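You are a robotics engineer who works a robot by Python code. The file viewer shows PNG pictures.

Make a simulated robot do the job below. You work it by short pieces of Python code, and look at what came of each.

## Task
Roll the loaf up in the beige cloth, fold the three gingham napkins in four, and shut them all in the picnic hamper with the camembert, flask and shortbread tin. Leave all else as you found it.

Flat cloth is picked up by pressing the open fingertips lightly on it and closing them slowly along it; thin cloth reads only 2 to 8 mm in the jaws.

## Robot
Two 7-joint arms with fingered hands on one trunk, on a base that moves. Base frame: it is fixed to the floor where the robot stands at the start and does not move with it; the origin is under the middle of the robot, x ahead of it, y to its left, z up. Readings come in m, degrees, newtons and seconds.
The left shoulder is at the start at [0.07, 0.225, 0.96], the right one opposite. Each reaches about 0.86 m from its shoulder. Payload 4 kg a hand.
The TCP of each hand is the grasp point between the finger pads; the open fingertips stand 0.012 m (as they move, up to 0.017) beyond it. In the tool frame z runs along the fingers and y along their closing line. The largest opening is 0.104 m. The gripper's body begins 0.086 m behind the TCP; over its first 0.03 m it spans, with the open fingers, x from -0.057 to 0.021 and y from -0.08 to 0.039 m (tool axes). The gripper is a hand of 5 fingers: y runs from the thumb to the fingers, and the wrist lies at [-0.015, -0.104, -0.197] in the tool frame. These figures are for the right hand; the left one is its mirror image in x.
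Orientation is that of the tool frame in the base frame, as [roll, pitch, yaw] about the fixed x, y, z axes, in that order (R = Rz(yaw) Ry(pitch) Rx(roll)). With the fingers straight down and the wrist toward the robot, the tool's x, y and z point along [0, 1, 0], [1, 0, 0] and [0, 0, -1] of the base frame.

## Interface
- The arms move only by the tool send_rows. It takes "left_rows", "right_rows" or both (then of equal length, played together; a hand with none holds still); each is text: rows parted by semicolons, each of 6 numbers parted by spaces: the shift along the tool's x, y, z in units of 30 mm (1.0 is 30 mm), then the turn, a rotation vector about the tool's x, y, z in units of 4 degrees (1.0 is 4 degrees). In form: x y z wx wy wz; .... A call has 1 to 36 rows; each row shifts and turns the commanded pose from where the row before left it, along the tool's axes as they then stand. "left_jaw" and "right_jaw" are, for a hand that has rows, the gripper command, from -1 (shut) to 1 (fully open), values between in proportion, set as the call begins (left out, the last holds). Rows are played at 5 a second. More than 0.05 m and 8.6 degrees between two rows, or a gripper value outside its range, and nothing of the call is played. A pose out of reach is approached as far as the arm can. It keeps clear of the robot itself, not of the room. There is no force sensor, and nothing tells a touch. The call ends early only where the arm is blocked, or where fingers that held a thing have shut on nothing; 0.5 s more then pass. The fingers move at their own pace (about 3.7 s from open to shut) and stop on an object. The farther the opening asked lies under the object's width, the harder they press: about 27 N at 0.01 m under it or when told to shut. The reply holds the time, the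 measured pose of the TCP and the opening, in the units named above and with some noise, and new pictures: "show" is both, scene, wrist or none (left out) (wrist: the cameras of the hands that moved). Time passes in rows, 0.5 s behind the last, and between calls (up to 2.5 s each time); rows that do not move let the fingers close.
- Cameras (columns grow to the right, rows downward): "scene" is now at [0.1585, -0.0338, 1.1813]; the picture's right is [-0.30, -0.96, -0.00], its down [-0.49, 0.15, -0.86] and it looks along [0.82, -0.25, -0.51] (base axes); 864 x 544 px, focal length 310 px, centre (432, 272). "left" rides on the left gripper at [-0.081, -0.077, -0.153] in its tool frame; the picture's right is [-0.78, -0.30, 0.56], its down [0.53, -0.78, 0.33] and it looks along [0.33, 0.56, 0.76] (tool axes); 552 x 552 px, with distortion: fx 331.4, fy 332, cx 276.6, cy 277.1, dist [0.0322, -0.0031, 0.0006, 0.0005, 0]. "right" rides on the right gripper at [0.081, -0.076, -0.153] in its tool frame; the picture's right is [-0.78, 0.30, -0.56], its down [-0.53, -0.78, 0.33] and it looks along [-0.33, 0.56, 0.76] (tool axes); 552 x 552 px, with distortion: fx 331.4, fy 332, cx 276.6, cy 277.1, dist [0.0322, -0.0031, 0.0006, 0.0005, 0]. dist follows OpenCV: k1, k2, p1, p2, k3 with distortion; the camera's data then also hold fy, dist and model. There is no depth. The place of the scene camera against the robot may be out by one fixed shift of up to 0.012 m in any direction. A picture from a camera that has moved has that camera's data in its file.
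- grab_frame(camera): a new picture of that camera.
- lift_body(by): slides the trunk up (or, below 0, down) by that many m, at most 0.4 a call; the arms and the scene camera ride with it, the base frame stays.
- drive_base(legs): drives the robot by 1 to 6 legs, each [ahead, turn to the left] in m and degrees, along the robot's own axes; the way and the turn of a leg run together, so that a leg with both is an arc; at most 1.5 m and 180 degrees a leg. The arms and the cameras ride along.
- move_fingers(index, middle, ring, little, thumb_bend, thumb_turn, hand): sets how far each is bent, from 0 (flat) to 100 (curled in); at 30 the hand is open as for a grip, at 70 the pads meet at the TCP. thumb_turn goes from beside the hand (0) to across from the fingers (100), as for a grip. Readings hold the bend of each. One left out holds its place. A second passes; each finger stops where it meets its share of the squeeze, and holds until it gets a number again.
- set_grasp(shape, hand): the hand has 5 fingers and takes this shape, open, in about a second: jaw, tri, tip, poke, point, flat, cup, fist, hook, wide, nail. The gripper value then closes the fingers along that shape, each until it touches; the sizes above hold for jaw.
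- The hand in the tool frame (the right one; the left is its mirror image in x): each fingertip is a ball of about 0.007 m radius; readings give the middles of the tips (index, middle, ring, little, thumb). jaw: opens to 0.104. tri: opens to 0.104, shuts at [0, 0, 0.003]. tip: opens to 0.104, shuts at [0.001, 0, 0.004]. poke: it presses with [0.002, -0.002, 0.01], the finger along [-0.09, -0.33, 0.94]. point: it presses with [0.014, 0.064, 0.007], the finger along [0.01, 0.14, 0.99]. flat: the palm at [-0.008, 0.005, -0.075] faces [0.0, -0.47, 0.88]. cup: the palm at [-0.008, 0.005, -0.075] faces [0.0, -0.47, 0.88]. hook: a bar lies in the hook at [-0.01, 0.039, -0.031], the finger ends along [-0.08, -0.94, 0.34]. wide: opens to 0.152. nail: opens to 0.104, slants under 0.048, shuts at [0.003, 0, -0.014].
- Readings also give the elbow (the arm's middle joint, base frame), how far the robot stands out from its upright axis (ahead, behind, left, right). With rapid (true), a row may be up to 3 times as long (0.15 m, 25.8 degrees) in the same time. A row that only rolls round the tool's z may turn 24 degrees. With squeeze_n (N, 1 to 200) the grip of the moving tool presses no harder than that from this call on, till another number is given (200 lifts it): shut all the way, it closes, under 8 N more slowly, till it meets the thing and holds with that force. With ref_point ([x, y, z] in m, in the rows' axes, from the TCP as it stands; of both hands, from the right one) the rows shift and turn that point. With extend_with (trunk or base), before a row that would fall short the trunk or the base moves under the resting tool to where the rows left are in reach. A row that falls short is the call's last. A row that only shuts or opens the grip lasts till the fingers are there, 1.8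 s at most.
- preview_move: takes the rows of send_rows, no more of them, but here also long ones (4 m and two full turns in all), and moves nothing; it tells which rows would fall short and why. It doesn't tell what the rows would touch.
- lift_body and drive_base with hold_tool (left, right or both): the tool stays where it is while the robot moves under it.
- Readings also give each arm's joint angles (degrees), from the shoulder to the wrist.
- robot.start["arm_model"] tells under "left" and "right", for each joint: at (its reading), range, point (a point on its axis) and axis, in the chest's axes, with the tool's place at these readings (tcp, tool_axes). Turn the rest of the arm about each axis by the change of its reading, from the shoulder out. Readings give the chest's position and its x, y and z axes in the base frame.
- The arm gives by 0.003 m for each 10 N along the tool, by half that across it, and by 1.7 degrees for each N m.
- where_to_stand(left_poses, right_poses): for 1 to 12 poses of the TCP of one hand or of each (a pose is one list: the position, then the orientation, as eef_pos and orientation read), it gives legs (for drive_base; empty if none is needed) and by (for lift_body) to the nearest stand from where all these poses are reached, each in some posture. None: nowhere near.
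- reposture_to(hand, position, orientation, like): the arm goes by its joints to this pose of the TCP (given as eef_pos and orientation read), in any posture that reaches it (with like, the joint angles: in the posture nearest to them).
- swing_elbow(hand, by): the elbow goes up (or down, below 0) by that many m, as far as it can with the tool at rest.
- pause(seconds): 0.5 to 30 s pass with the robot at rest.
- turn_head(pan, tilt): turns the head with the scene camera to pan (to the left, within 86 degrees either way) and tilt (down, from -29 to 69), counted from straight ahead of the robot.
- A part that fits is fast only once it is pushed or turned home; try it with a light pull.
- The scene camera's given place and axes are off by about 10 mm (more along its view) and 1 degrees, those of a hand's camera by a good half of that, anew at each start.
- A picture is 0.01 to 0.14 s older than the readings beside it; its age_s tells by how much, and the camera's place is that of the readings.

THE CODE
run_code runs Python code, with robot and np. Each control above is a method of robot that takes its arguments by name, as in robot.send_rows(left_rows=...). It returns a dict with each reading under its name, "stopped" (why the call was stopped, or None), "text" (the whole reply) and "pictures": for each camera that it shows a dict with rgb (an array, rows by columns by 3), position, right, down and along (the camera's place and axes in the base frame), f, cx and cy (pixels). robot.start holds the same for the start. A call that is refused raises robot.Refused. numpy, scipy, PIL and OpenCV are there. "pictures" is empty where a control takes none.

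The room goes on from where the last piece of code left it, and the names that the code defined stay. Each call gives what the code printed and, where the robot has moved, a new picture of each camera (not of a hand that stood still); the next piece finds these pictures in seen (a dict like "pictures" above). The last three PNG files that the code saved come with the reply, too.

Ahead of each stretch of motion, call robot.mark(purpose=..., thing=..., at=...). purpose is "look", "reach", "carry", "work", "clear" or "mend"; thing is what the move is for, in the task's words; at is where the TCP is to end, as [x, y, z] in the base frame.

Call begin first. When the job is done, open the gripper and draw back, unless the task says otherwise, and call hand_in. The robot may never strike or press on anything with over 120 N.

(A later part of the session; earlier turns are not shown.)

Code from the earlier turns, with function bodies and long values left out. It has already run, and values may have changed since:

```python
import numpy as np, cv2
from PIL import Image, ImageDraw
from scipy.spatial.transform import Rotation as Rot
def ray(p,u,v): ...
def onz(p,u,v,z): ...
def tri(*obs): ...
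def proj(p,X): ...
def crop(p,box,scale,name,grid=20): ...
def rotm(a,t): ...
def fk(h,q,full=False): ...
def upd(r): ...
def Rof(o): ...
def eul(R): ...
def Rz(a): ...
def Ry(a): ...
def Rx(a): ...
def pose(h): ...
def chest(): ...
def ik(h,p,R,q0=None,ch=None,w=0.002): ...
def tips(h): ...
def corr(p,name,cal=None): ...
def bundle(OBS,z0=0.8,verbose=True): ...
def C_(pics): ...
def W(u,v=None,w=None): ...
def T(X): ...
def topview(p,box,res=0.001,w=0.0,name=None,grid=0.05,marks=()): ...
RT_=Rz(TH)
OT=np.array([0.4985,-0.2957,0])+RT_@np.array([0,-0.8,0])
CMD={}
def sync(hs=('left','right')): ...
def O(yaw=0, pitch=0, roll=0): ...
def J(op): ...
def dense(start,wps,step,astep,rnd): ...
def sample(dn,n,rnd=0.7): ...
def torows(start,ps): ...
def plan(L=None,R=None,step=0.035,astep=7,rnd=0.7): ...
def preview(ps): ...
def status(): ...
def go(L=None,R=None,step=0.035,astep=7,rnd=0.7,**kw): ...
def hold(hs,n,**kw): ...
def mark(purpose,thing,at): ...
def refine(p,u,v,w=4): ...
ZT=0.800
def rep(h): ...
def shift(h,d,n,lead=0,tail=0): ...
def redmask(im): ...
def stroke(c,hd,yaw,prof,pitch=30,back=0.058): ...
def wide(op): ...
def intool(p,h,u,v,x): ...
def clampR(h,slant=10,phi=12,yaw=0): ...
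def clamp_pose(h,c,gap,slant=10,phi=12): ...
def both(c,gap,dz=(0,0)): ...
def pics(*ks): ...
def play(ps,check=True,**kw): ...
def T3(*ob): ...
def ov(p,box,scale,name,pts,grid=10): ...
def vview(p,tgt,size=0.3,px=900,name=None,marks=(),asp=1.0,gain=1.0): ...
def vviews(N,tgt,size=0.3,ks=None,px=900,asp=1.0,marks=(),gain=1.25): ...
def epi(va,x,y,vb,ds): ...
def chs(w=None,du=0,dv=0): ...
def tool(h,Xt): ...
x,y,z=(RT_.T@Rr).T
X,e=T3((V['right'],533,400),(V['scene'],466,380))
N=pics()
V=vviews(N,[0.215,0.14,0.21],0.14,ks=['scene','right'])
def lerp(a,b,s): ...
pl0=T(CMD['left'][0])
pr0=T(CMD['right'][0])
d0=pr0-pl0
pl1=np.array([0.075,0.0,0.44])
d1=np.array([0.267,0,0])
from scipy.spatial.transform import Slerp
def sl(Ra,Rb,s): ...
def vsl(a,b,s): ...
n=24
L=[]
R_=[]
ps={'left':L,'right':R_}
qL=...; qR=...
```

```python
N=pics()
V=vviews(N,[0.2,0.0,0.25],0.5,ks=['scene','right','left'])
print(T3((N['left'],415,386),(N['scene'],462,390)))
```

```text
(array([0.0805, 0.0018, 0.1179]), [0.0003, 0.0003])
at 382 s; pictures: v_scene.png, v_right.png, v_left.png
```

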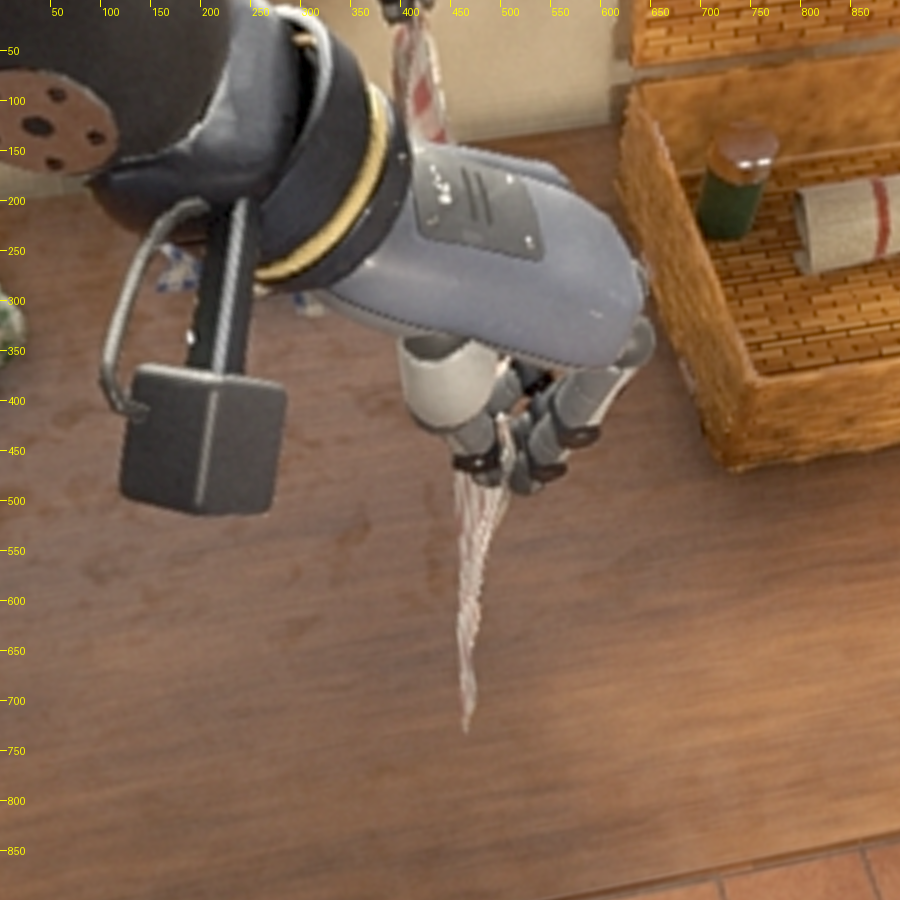

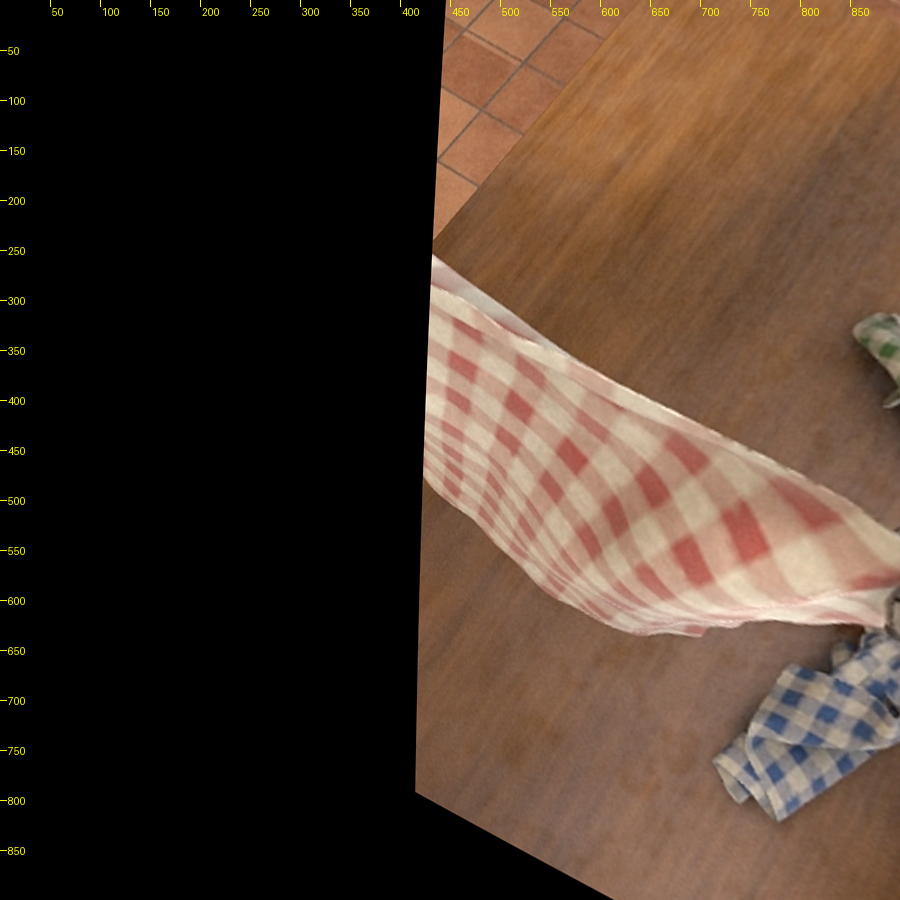

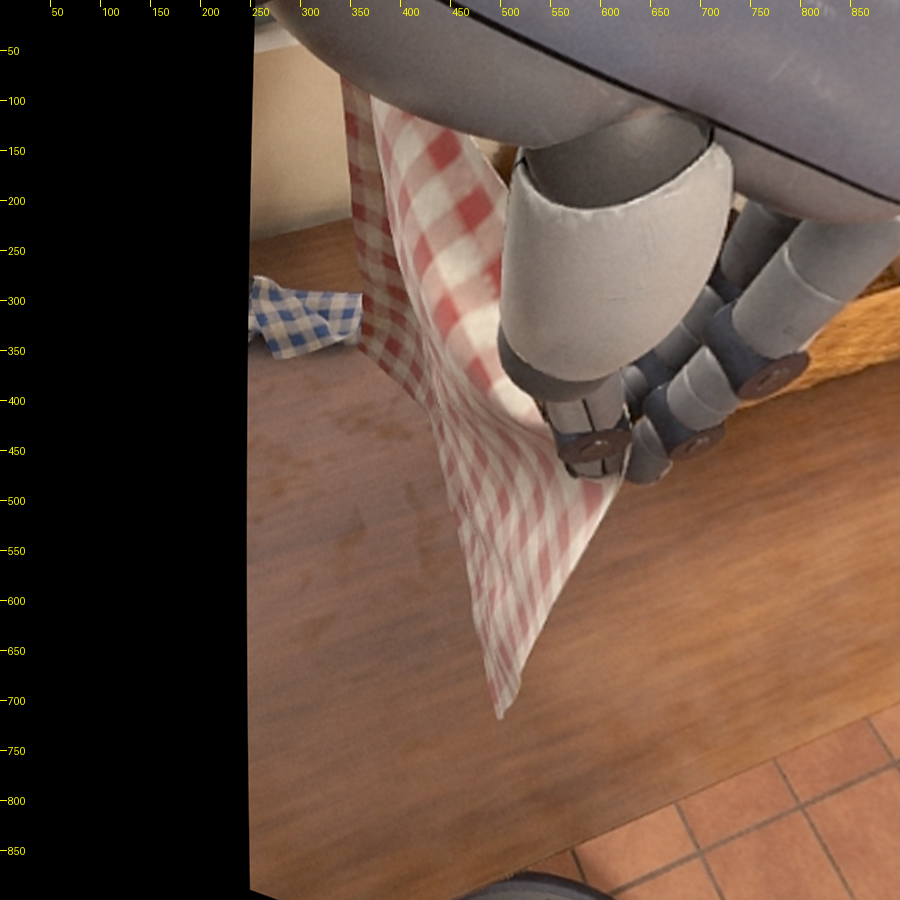

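```python
def planeview(p,o,ex,ey,box,res=0.0005,name=None,grid=0.05,gain=1.2):
    x0,x1,y0,y1=box;xs=np.arange(x0,x1,res);ys=np.arange(y1,y0,-res)
    Xg,Yg=np.meshgrid(xs,ys)
    P=np.array(o,float)+Xg.ravel()[:,None]*np.array(ex,float)+Yg.ravel()[:,None]*np.array(ey,float)
    X=OT+P@RT_.T+[0,0,ZT]
    px=proj(p,X).astype(np.float32)
    dep=(X-p['position'])@p['along']; rad=np.linalg.norm(X-p['position'],axis=1);px[dep<0.45*rad]=-10
    px=px.reshape(Xg.shape+(2,));im=cv2.remap(p['rgb'],px[...,0],px[...,1],cv2.INTER_CUBIC)
    im=(255*np.clip((im/255.)**(1/gain),0,1)).astype(np.uint8)
    I=Image.fromarray(im);d=ImageDraw.Draw(I,'RGBA')
    for a in np.arange(np.ceil(x0/grid)*grid,x1,grid):
        xx=(a-x0)/res;d.line([xx,0,xx,I.height],fill=(0,255,255,60));d.text((xx+2,2),'%.2f'%a,fill=(255,255,0))
    for a in np.arange(np.ceil(y0/grid)*grid,y1,grid):
        yy=(y1-a)/res;d.line([0,yy,I.width,yy],fill=(0,255,255,60));d.text((2,yy-10),'%.2f'%a,fill=(255,255,0))
    if name:I.save(name)
    return I
planeview(N['right'],(0,0,0),(1,0,0),(0,0,1),(0,0.45,0.05,0.5),name='pr.png')
planeview(N['left'],(0,0,0),(1,0,0),(0,0,1),(0,0.45,0.05,0.5),name='pl.png')
print(T3((V['left'],358,349),(V['right'],702,635)))
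```

```text
(array([0.3935, 0.0176, 0.1331]), [0.0081, 0.0081])
at 382 s; pictures: pr.png, pl.png
```

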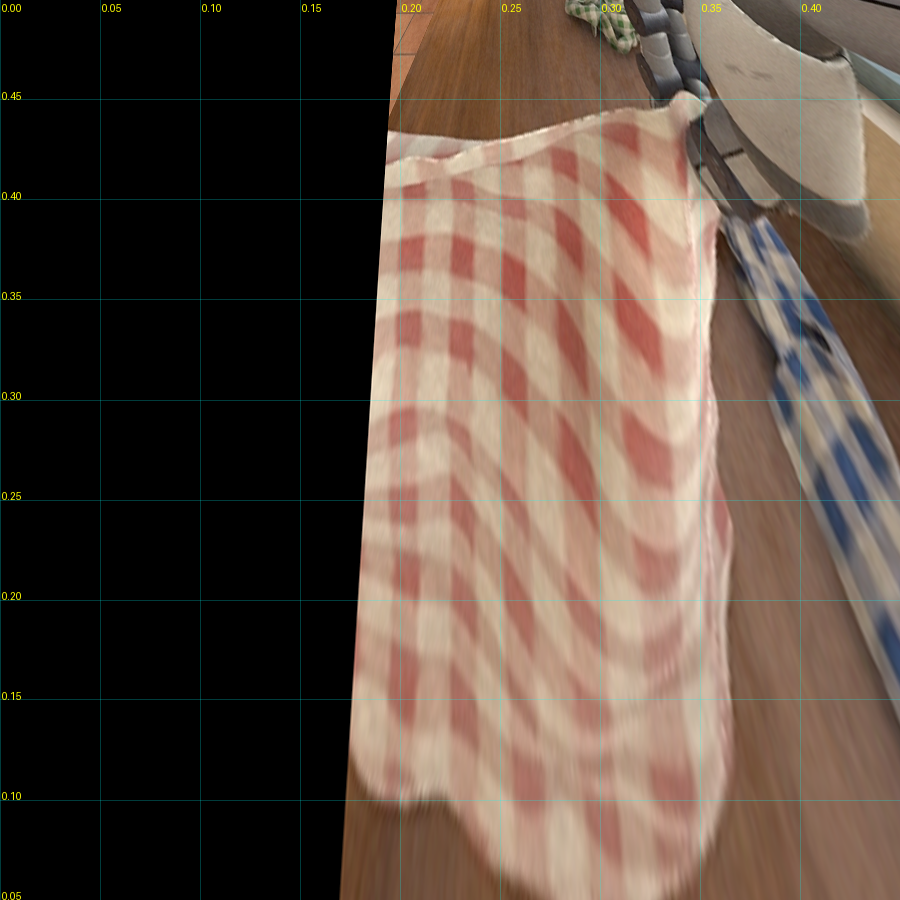

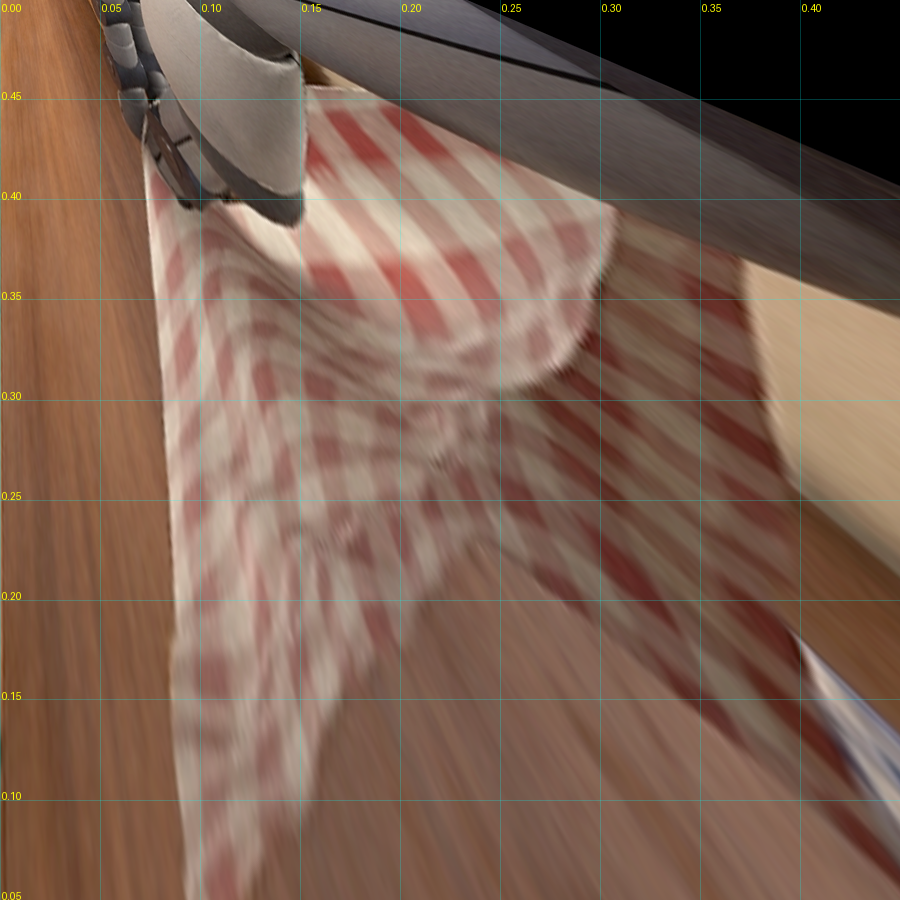

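```python
for cw in (0.49,0.46):
  qL=qR=None
  for v,w,pt in[(0.0,0.33,0),(0.1,0.26,0),(0.26,0.13,10),(0.2,0.10,15),(0.06,0.02,22)]:
    a=ik('left',W(0.062,v,w),O(-90,-pt),qL,chs(cw));b=ik('right',W(0.337,v,w),O(90,pt),qR,chs(cw));qL=a[0];qR=b[0]
    print(cw,v,w,a[:3],b[:3])
```

```text
0.49 0.0 0.33 (array([ 113.3,   23.1, -103.8,  128.1,   94.9,  -37.7,   15.7]), 0.0, 0.0) (array([ 115.1,   24.4, -126.9,   75.5,  -24.6,   53.1,  112.6]), 0.0, 0.0)
0.49 0.1 0.26 (array([ 107.2,   42.1, -115.9,  137.5,   85.8,  -34.2,    4.1]), 0.0, 0.0) (array([ 106.4,   10.7, -126.6,   69. ,  -24.7,   43.8,  115.8]), 0.0, 0.0)
0.49 0.26 0.13 (array([  99.8,   62.8, -135.8,  132.1,   79.6,  -34.8,  -25.7]), 0.0, 0.0) (array([  79.5,  -13.2, -119.8,   32.4,  -21.2,   42. ,  103.5]), 0.0, 0.0)
0.49 0.2 0.1 (array([  87.9,   46.8, -126.9,  129.5,   62.3,  -40.4,   -0.4]), 0.0, 0.0) (array([  75.8,   -0.8, -114.6,   43.1,  -20. ,   38.8,   93.2]), 0.0, 0.0)
0.49 0.06 0.02 (array([  72.8,   14. , -120.2,  107.6,   56.1,  -50. ,   17.1]), 0.0, 0.0) (array([  62.8,   12.4, -105.4,   35.8,  -14.9,   52.2,   69.2]), 0.0, 0.0)
0.46 0.0 0.33 (array([ 115.5,   24.1, -100. ,  127.1,  101.7,  -40.6,   12.6]), 0.0, 0.0) (array([ 117.7,   24.2, -126.3,   74.5,  -23.9,   56.1,  113.9]), 0.0, 0.0)
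0.46 0.1 0.26 (array([ 109.2,   43.6, -110.8,  137.9,   93.3,  -38. ,    1.3]), 0.0, 0.0) (array([ 109.4,   11. , -126. ,   69.4,  -24. ,   46.1,  117.2]), 0.0, 0.0)
0.46 0.26 0.13 (array([ 100.3,   66.8, -129.4,  134.9,   84.1,  -41.4,  -27.7]), 0.0, 0.0) (array([  84. ,  -11.1, -119.9,   38.4,  -21.3,   40.8,  107. ]), 0.0, 0.0)
0.46 0.2 0.1 (array([  90.2,   49.3, -123.3,  132.7,   67.3,  -44.2,   -2.6]), 0.0, 0.0) (array([  80. ,    1.2, -115. ,   48.7,  -20.6,   37.4,   97. ]), 0.0, 0.0)
0.46 0.06 0.02 (array([  75.2,   15.3, -117.6,  111.6,   58.5,  -53.1,   17.2]), 0.0, 0.0) (array([  66.5,   16.7, -105.9,   45.3,  -16.4,   48.5,   73.4]), 0.0, 0.0)
at 382 s; pictures: none, as the robot has not moved
```

```python
mark('work','red napkin: lay it flat for the first fold',W(0.338,0.26,0.125))
r=robot.lift_body(by=-0.11);upd(r);sync();status()
uL,uR=0.064,0.338
path=[(0.09,0.27,0),(0.26,0.125,8)]
r=go(L=[(W(uL,v,w),O(-90,-pt)) for v,w,pt in path],R=[(W(uR,v,w),O(90,pt)) for v,w,pt in path],step=0.022,astep=4)
N=pics()
topview(N['scene'],(-0.02,0.45,-0.12,0.40),0.0006,w=0.002,name='top.png');
```

```text
left T [ 0.0751 -0.0002  0.3316] err [0. 0. 0.] ang 0.0 open 0.0 q [113.6, 23.6, -104.2, 125.8, 98.6, -37.4, 11.0]
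right T [ 0.3407 -0.0021  0.3331] err [0. 0. 0.] ang 0.0 open 0.0 q [115.4, 24.3, -126.9, 74.5, -24.2, 53.8, 112.4]
t 384.4 chest [-0.2459  0.0635  0.4875] stopped None
left T [0.0636 0.2614 0.1252] err [-0.0004  0.0014  0.0002] ang 0.4 open 0.0 q [88.8, 67.6, -123.4, 131.2, 81.1, -39.3, -31.0]
right T [0.338  0.2603 0.1248] err [ 0.      0.0003 -0.0002] ang 0.2 open 0.0 q [73.7, -13.3, -99.9, 29.0, -49.2, 47.6, 111.6]
t 388.7 chest [-0.2456  0.0634  0.4875] stopped None
at 389 s; pictures: scene, right, left, top.png
```

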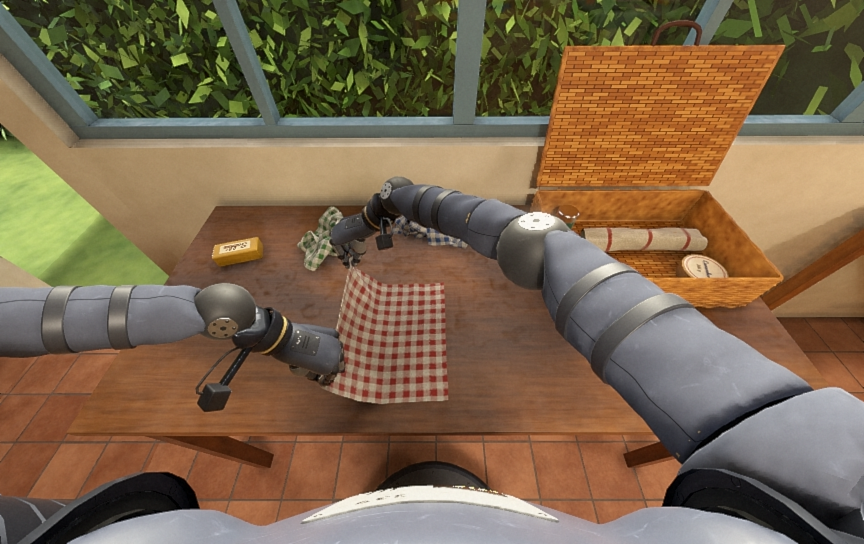

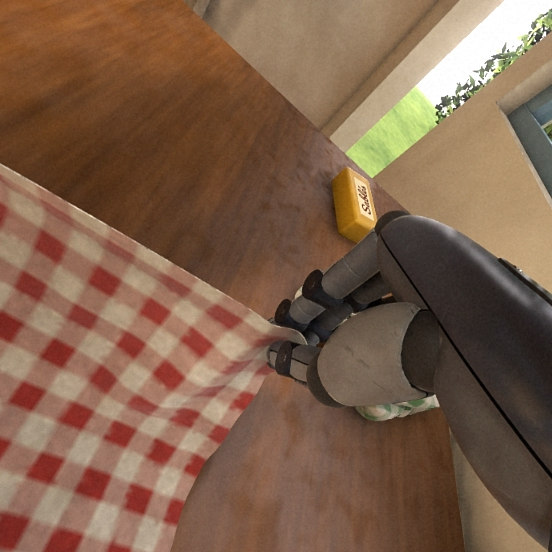

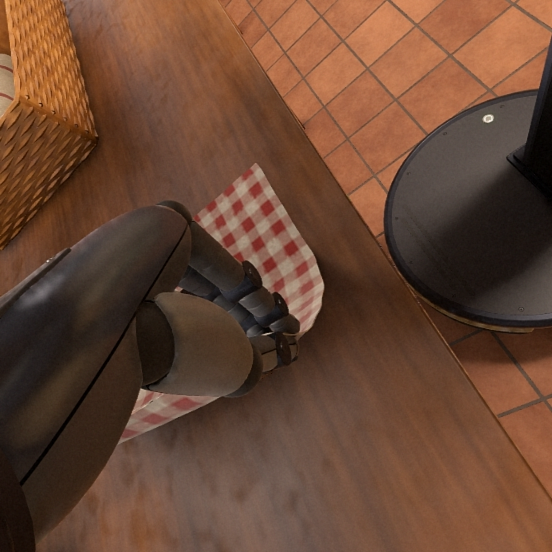

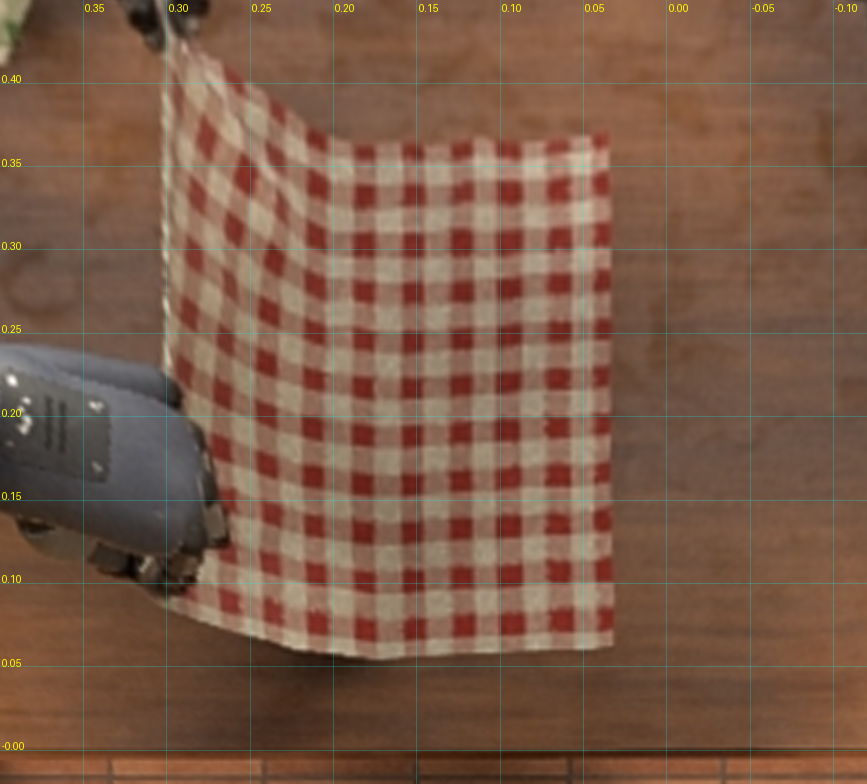

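```python
print(T(onz(N['left'],256,164,ZT+0.002)).round(4))
mark('work','red napkin: first fold',W(0.345,0.055,0.021))
path=[(0.19,0.135,10),(0.115,0.095,16),(0.066,0.042,22),(0.055,0.022,24)]
r=go(L=[(W(0.069,v,w),O(-90,-pt)) for v,w,pt in path],R=[(W(0.344,v,w),O(90,pt)) for v,w,pt in path],step=0.018,astep=4)
N=pics()
topview(N['scene'],(-0.02,0.45,-0.12,0.40),0.0006,w=0.003,name='top.png');
V=vviews(N,[0.34,0.05,0.01],0.16,ks=['right']);V.update(vviews(N,[0.07,0.05,0.01],0.16,ks=['left']))
```

```text
[0.0654 0.0349 0.002 ]
left T [0.0701 0.0569 0.021 ] err [ 0.0011  0.0019 -0.001 ] ang 0.4 open 0.0 q [70.8, 13.6, -116.6, 105.9, 57.6, -55.0, 14.1]
right T [0.3449 0.0548 0.0214] err [ 0.0009 -0.0002 -0.0006] ang 0.3 open 0.0 q [55.7, 11.1, -79.3, 30.3, -40.6, 59.7, 73.9]
t 392.5 chest [-0.2455  0.0633  0.4878] stopped None
at 393 s; pictures: scene, right, left, top.png, v_right.png, v_left.png
```

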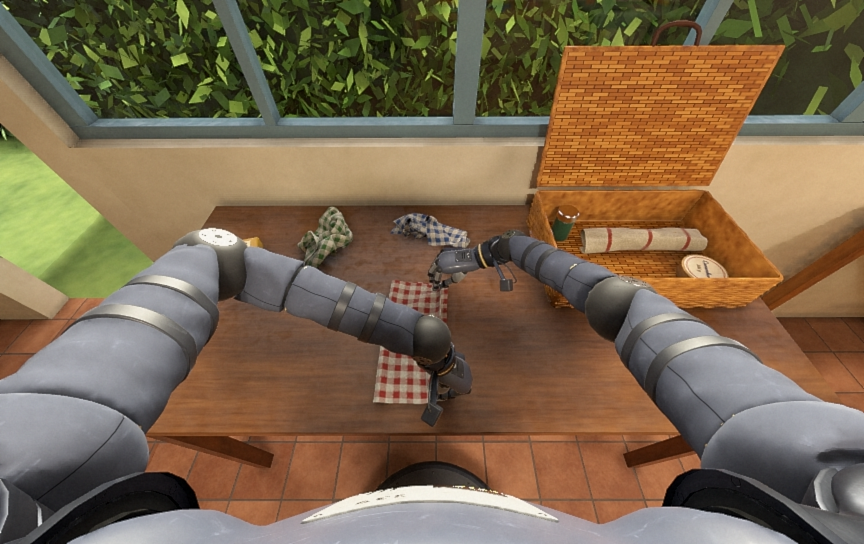

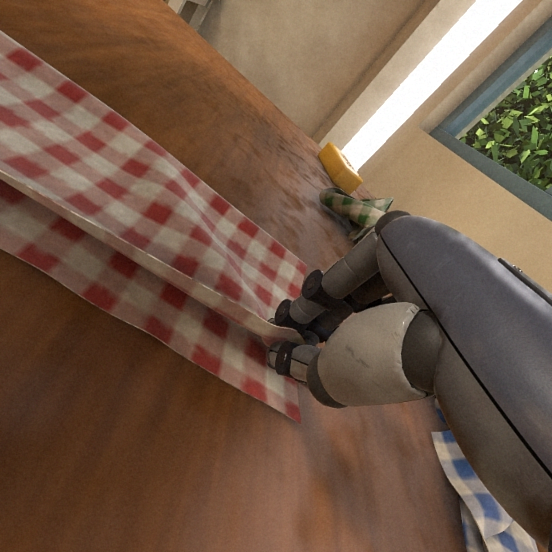

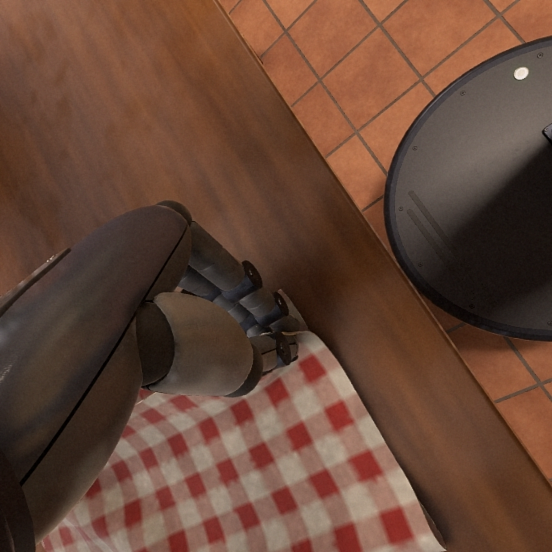

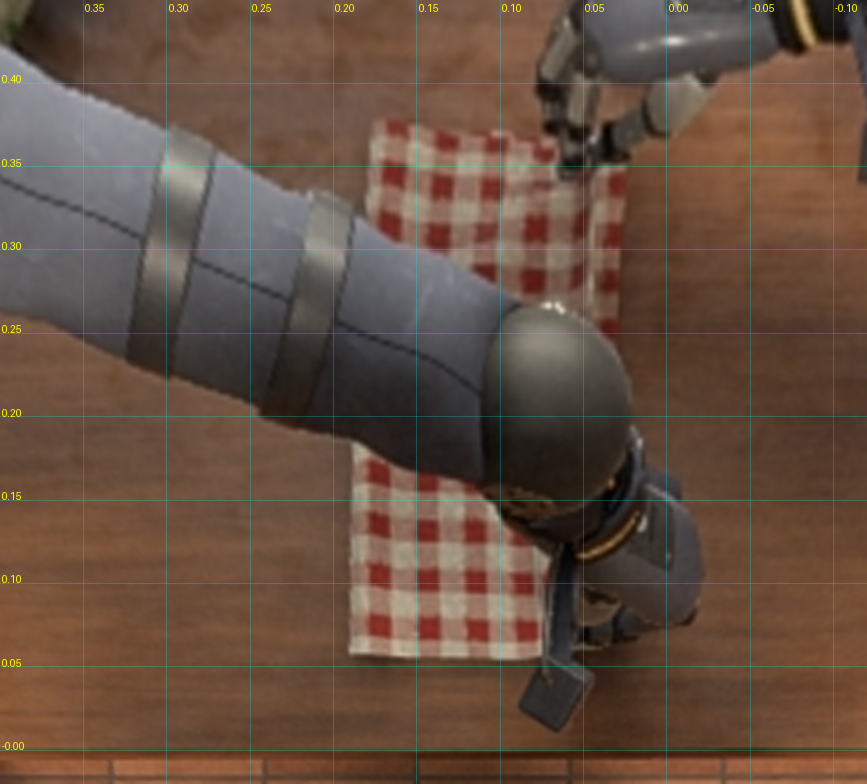

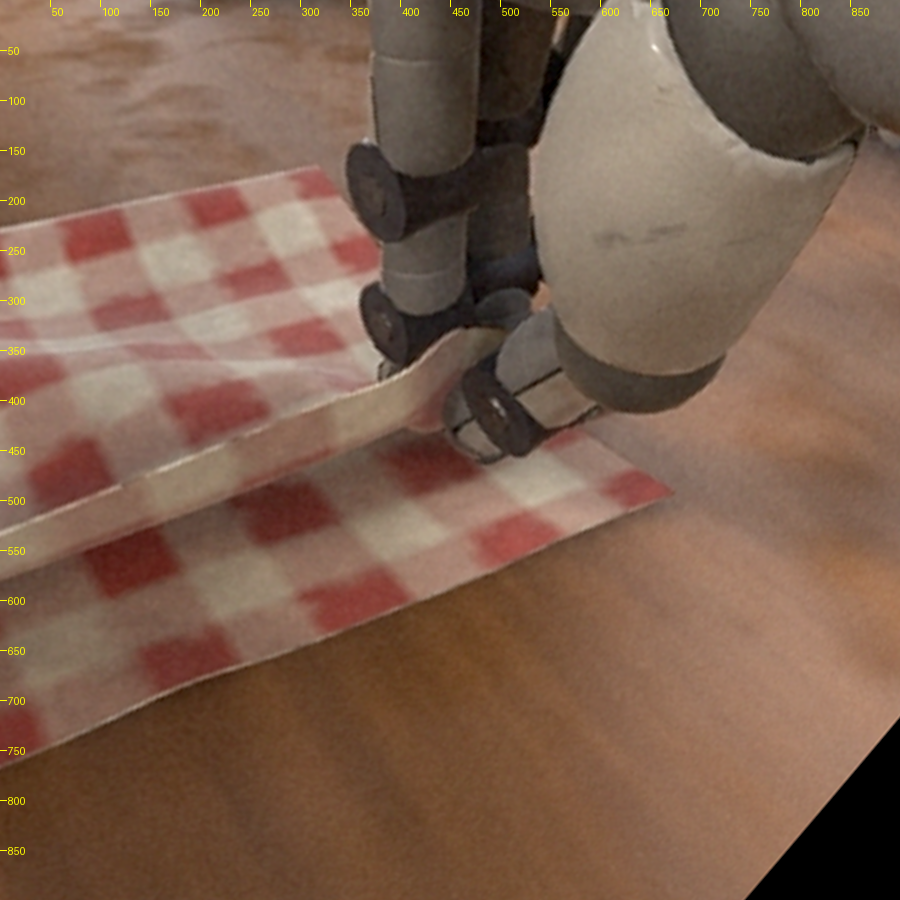

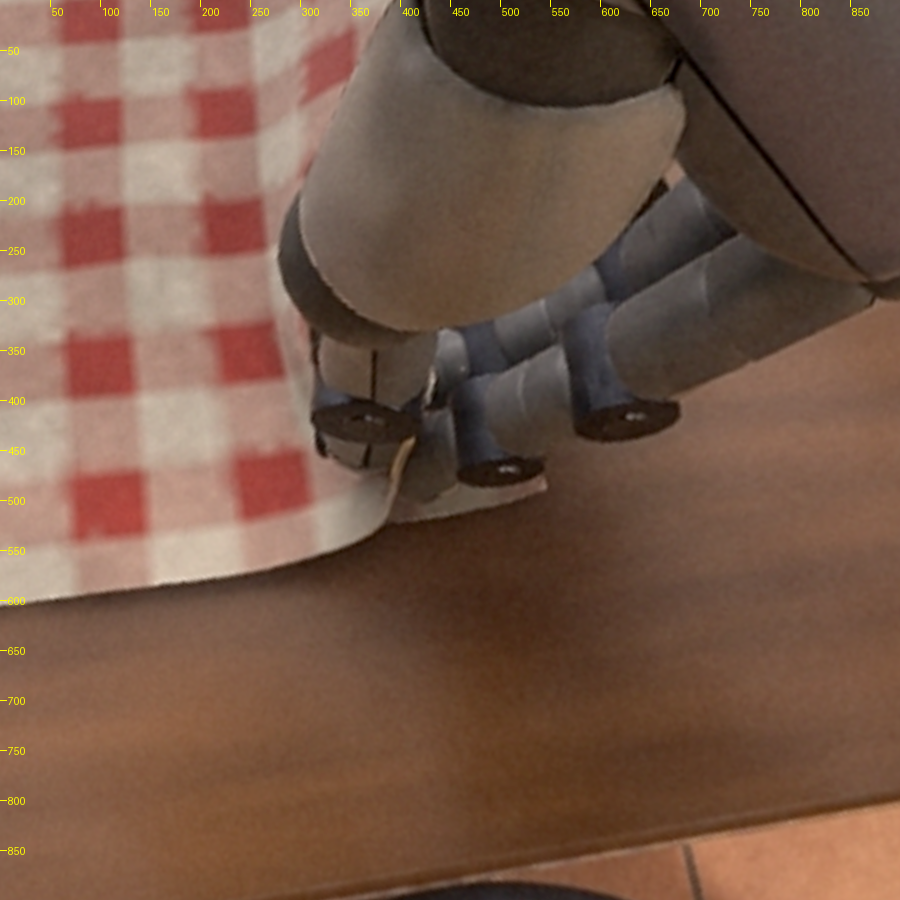

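```python
mark('clear','red napkin: let go after the first fold',W(0.344,0.03,0.09))
ps={'left':shift('left',(0,-0.003,0.004),4),'right':shift('right',(0,-0.003,0.004),4)}
r=play(ps,jl=0.03,jr=0.03,quiet=True)
mark('reach','red napkin, middle of the folded strip',W(0.216,0.08,0.13))
r=go(L=[(W(0.069,0.035,0.06),O(-90,-22),0.015),(W(0.07,0.10,0.17),O(-80,-10)),(W(0.13,0.42,0.20),O(-45,5))],
     R=[(W(0.344,0.035,0.06),O(90,22),0.015),(W(0.33,0.02,0.13),O(70,15)),(W(0.23,0.02,0.15),O(20,0),0.012)],step=0.035,astep=7,jr=0.08)
N=pics()
topview(N['scene'],(-0.02,0.45,-0.12,0.40),0.0006,w=0.003,name='top.png');
topview(N['right'],(-0.02,0.45,-0.12,0.40),0.0006,w=0.003,name='top_r.png');
```

```text
left T [0.1292 0.421  0.2007] err [-0.0008  0.001   0.0007] ang 0.4 open 0.0299 q [89.0, 101.4, -109.0, 123.7, 102.7, -35.8, -36.3]
right T [0.2309 0.0197 0.149 ] err [ 0.0009 -0.0003 -0.001 ] ang 0.2 open 0.0789 q [106.0, 19.3, -136.6, 117.6, 34.2, -48.4, 109.7]
t 397.9 chest [-0.2454  0.0633  0.4866] stopped None
at 398 s; pictures: scene, right, left, top.png, top_r.png
```

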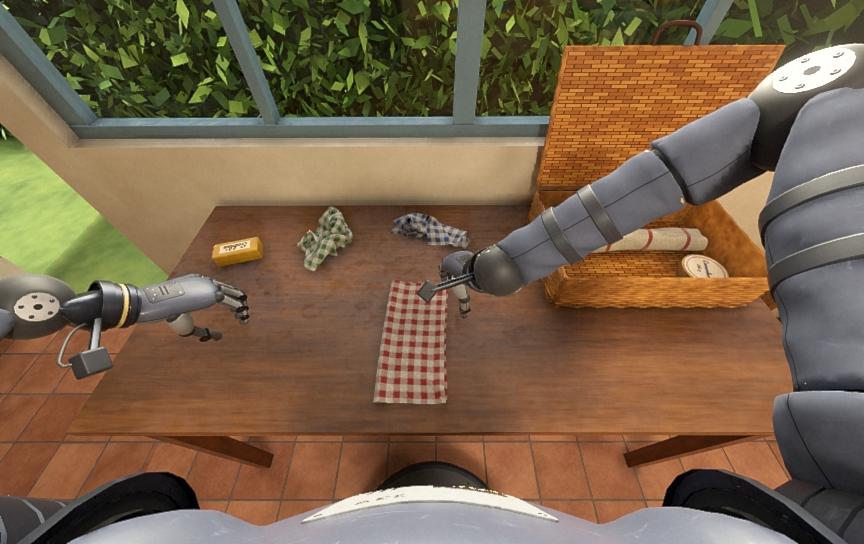

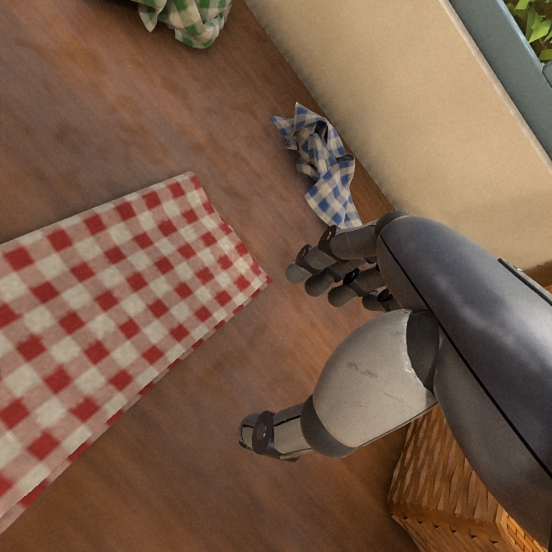

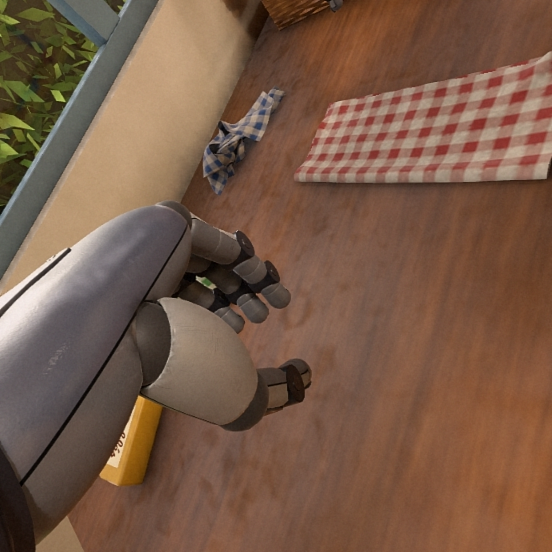

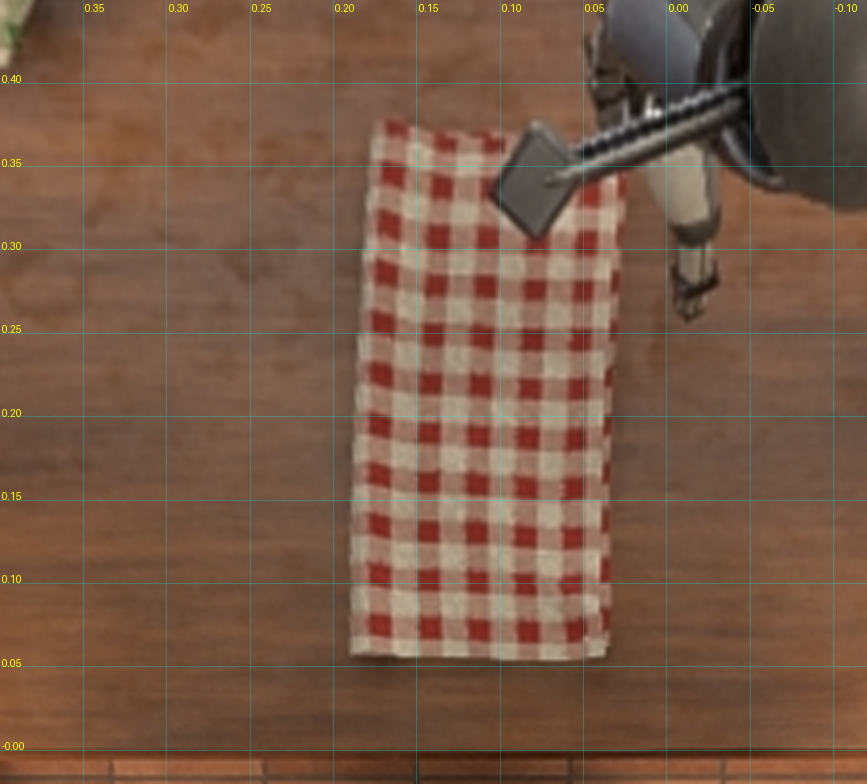

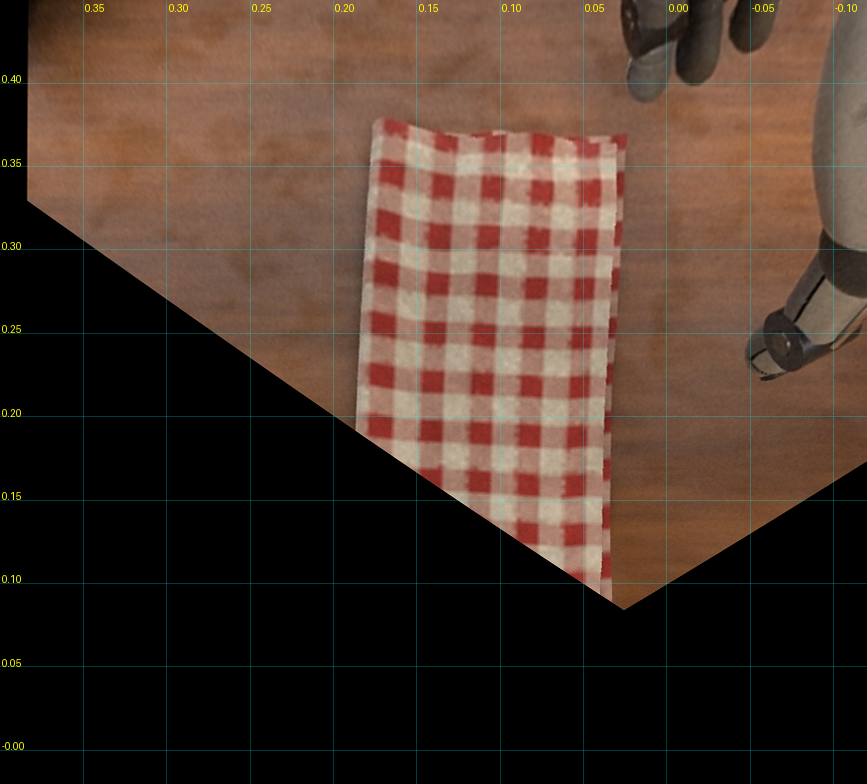

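```python
print(ik('right',W(0.212,0.112,0.0115),O(-2,0))[:3])
for cw in (0.487,0.42,0.36):
  for (u,v,w,yaw,pt,ro) in [(0.39,-0.42,0.2,90,0,0),(0.39,-0.46,0.16,90,-10,0),(0.39,-0.335,0.03,90,-28,0),(0.39,-0.335,0.03,90,-28,-15),(0.39,-0.335,0.03,90,-28,15),(0.39,-0.27,0.17,90,0,0),(0.39,-0.39,0.03,90,20,-15),(0.44,-0.34,0.03,0,-25,0),(0.32,-0.34,0.17,0,0,0)]:
    a=ik('right',W(u,v,w),O(yaw,pt,ro),[70,40,-80,60,-40,50,90],chs(cw))
    wr=T(W(u,v,w)+O(yaw,pt,ro)@np.array([-0.015,-0.104,-0.197]))
    print(cw,(u,v,w,yaw,pt,ro),a[:3],wr.round(2),T(a[3]).round(2))
```

```text
(array([  80.2,   -3.1, -133. ,   91.8,   36.4,  -66.7,  128.4]), 0.0, 0.0)
0.487 (0.39, -0.42, 0.2, 90, 0, 0) (array([ 81.4,  35.8, -89.5,   7.1, -54.4,  93.7,  61.1]), 0.0216, 6.9) [ 0.41 -0.52  0.4 ] [ 0.1  -0.34  0.45]
0.487 (0.39, -0.46, 0.16, 90, -10, 0) (array([ 79.2,  35.7, -96.2,   7.1, -55.5,  85.7,  58.5]), 0.0241, 7.7) [ 0.4  -0.53  0.37] [ 0.1  -0.34  0.43]
0.487 (0.39, -0.335, 0.03, 90, -28, 0) (array([  68.5,   19.3, -100.4,    7.1,  -65.6,   69.1,   73.6]), 0.0032, 1.0) [ 0.41 -0.33  0.25] [ 0.12 -0.25  0.37]
0.487 (0.39, -0.335, 0.03, 90, -28, -15) (array([  71.5,   39.1, -104.4,   46.5,  -71.5,   48.5,   83.3]), 0.0, 0.0) [ 0.35 -0.34  0.25] [ 0.08 -0.35  0.4 ]
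0.487 (0.39, -0.335, 0.03, 90, -28, 15) (array([ 69.1,  18.6, -99.7,   7.1, -69.2,  74.3,  83. ]), 0.0257, 8.1) [ 0.46 -0.34  0.24] [ 0.12 -0.25  0.37]
0.487 (0.39, -0.27, 0.17, 90, 0, 0) (array([ 78.7,  34.7, -91.3,  30. , -50.7,  83.1,  79.2]), 0.0, 0.0) [ 0.41 -0.37  0.37] [ 0.1  -0.33  0.43]
0.487 (0.39, -0.39, 0.03, 90, 20, -15) (array([ 58. ,  36. , -73.5,   7.1, -35.9,  79. ,  40.5]), 0.039, 12.2) [ 0.35 -0.55  0.18] [ 0.07 -0.34  0.34]
0.487 (0.44, -0.34, 0.03, 0, -25, 0) (array([  69.7,   20. , -117.8,    7.1,  -54.1,   50.7,  164.1]), 0.0168, 4.8) [ 0.43 -0.36  0.25] [ 0.12 -0.26  0.37]
0.487 (0.32, -0.34, 0.17, 0, 0, 0) (array([ 110.9,   64.3, -145. ,   84.8,  -56.8,   18.6,  170. ]), 0.0192, 13.2) [ 0.22 -0.36  0.37] [-0.02 -0.45  0.53]
0.42 (0.39, -0.42, 0.2, 90, 0, 0) (array([ 88.2,  36.1, -88.8,   7.1, -57.7,  99.5,  64.5]), 0.0194, 6.1) [ 0.41 -0.52  0.4 ] [ 0.1  -0.34  0.41]
0.42 (0.39, -0.46, 0.16, 90, -10, 0) (array([ 86.1,  36.2, -98. ,   7.1, -56.9,  92.1,  60.9]), 0.0206, 6.6) [ 0.4  -0.53  0.37] [ 0.1  -0.34  0.4 ]
0.42 (0.39, -0.335, 0.03, 90, -28, 0) (array([  78.1,   31.1, -105.6,   31.3,  -66.8,   70.4,   86.4]), 0.0, 0.0) [ 0.41 -0.33  0.25] [ 0.11 -0.31  0.36]
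0.42 (0.39, -0.335, 0.03, 90, -28, -15) (array([  78.8,   45. , -103.6,   57.3,  -76.4,   54. ,   90.3]), 0.0, 0.0) [ 0.35 -0.34  0.25] [ 0.07 -0.38  0.37]
0.42 (0.39, -0.335, 0.03, 90, -28, 15) (array([ 74.7,  19.1, -95.8,   7.1, -74.2,  83.1,  84.1]), 0.0162, 5.2) [ 0.46 -0.34  0.24] [ 0.13 -0.25  0.33]
0.42 (0.39, -0.27, 0.17, 90, 0, 0) (array([ 85.3,  38.5, -91.4,  37.2, -51.7,  86.1,  85.9]), 0.0, 0.0) [ 0.41 -0.37  0.37] [ 0.1  -0.35  0.4 ]
0.42 (0.39, -0.39, 0.03, 90, 20, -15) (array([ 63.6,  37.7, -68.4,   7.1, -43.5,  86.3,  45.4]), 0.0269, 8.6) [ 0.35 -0.55  0.18] [ 0.07 -0.35  0.3 ]
0.42 (0.44, -0.34, 0.03, 0, -25, 0) (array([  75.7,   20.8, -112.2,    7.1,  -61.1,   59.9,  164.4]), 0.0063, 1.9) [ 0.43 -0.36  0.25] [ 0.13 -0.26  0.34]
0.42 (0.32, -0.34, 0.17, 0, 0, 0) (array([ 121.3,   66.7, -145. ,   86.1,  -58.2,   29.5,  170. ]), 0.0225, 15.1) [ 0.22 -0.36  0.37] [-0.04 -0.46  0.48]
0.36 (0.39, -0.42, 0.2, 90, 0, 0) (array([ 93.4,  36. , -75.2,   7.1, -72.8, 104.7,  67.8]), 0.0202, 6.2) [ 0.41 -0.52  0.4 ] [ 0.1  -0.34  0.38]
0.36 (0.39, -0.46, 0.16, 90, -10, 0) (array([ 91.9,  36.3, -92.6,   7.1, -64.7,  97.6,  63.3]), 0.0201, 6.4) [ 0.4  -0.53  0.37] [ 0.1  -0.34  0.37]
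0.36 (0.39, -0.335, 0.03, 90, -28, 0) (array([  85. ,   35.9, -105.6,   40.8,  -69.1,   74.4,   91.8]), 0.0, 0.0) [ 0.41 -0.33  0.25] [ 0.1  -0.34  0.33]
0.36 (0.39, -0.335, 0.03, 90, -28, -15) (array([  84.5,   48.4, -101.7,   63.1,  -78.7,   60.3,   93.9]), 0.0, 0.0) [ 0.35 -0.34  0.25] [ 0.06 -0.39  0.33]
0.36 (0.39, -0.335, 0.03, 90, -28, 15) (array([ 80. ,  19.4, -96.2,   7.1, -74.9,  90. ,  85. ]), 0.0104, 3.3) [ 0.46 -0.34  0.24] [ 0.14 -0.25  0.3 ]
0.36 (0.39, -0.27, 0.17, 90, 0, 0) (array([ 91.1,  39.3, -91.2,  38.7, -52.1,  90.5,  90. ]), 0.0, 0.0) [ 0.41 -0.37  0.37] [ 0.1  -0.35  0.36]
0.36 (0.39, -0.39, 0.03, 90, 20, -15) (array([ 69.5,  38.9, -70.8,   7.1, -43.7,  91.9,  49.7]), 0.0186, 6.0) [ 0.35 -0.55  0.18] [ 0.08 -0.35  0.27]
0.36 (0.44, -0.34, 0.03, 0, -25, 0) (array([  81.1,   21.2, -108.7,    7.2,  -66. ,   67.4,  164.8]), 0.0004, 0.1) [ 0.43 -0.36  0.25] [ 0.14 -0.26  0.3 ]
0.36 (0.32, -0.34, 0.17, 0, 0, 0) (array([ 129.9,   66.7, -145. ,   85.5,  -58. ,   38.9,  170. ]), 0.025, 16.3) [ 0.22 -0.36  0.37] [-0.05 -0.46  0.44]
at 398 s; pictures: none, as the robot has not moved
```

```python
mark('reach','red napkin, middle of the folded strip',W(0.212,0.112,0.012))
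Rr=O(-2,0)
r=go(R=[(W(0.212,0.112,0.05),Rr),(W(0.212,0.112,0.012),Rr,0.01)],step=0.03,astep=6)
r=hold(['right'],14,jr=0.0,sq=10)
N=pics()
V=vviews(N,[0.212,0.11,0.02],0.3,ks=['scene','right','left'],asp=1.3)
```

```text
left T [0.1288 0.4213 0.2013] err [-0.0012  0.0013  0.0013] ang 0.5 open 0.0299 q [90.9, 101.5, -110.7, 123.6, 102.4, -36.2, -36.2]
right T [0.2138 0.1121 0.0125] err [0.0018 0.0001 0.0005] ang 0.6 open 0.0786 q [67.0, 6.0, -116.1, 91.6, 25.2, -75.2, 112.8]
t 400.4 chest [-0.2463  0.0634  0.4875] stopped None
left T [0.1286 0.4215 0.2012] err [-0.0014  0.0015  0.0012] ang 0.5 open 0.0299 q [90.9, 101.5, -110.7, 123.6, 102.4, -36.2, -36.2]
right T [0.2127 0.1132 0.0138] err [0.0007 0.0012 0.0018] ang 0.4 open 0.0 q [67.1, 6.1, -115.9, 91.8, 25.7, -75.1, 112.6]
t 406.6 chest [-0.2465  0.0637  0.4874] stopped None
at 407 s; pictures: scene, right, v_scene.png, v_right.png, v_left.png
```

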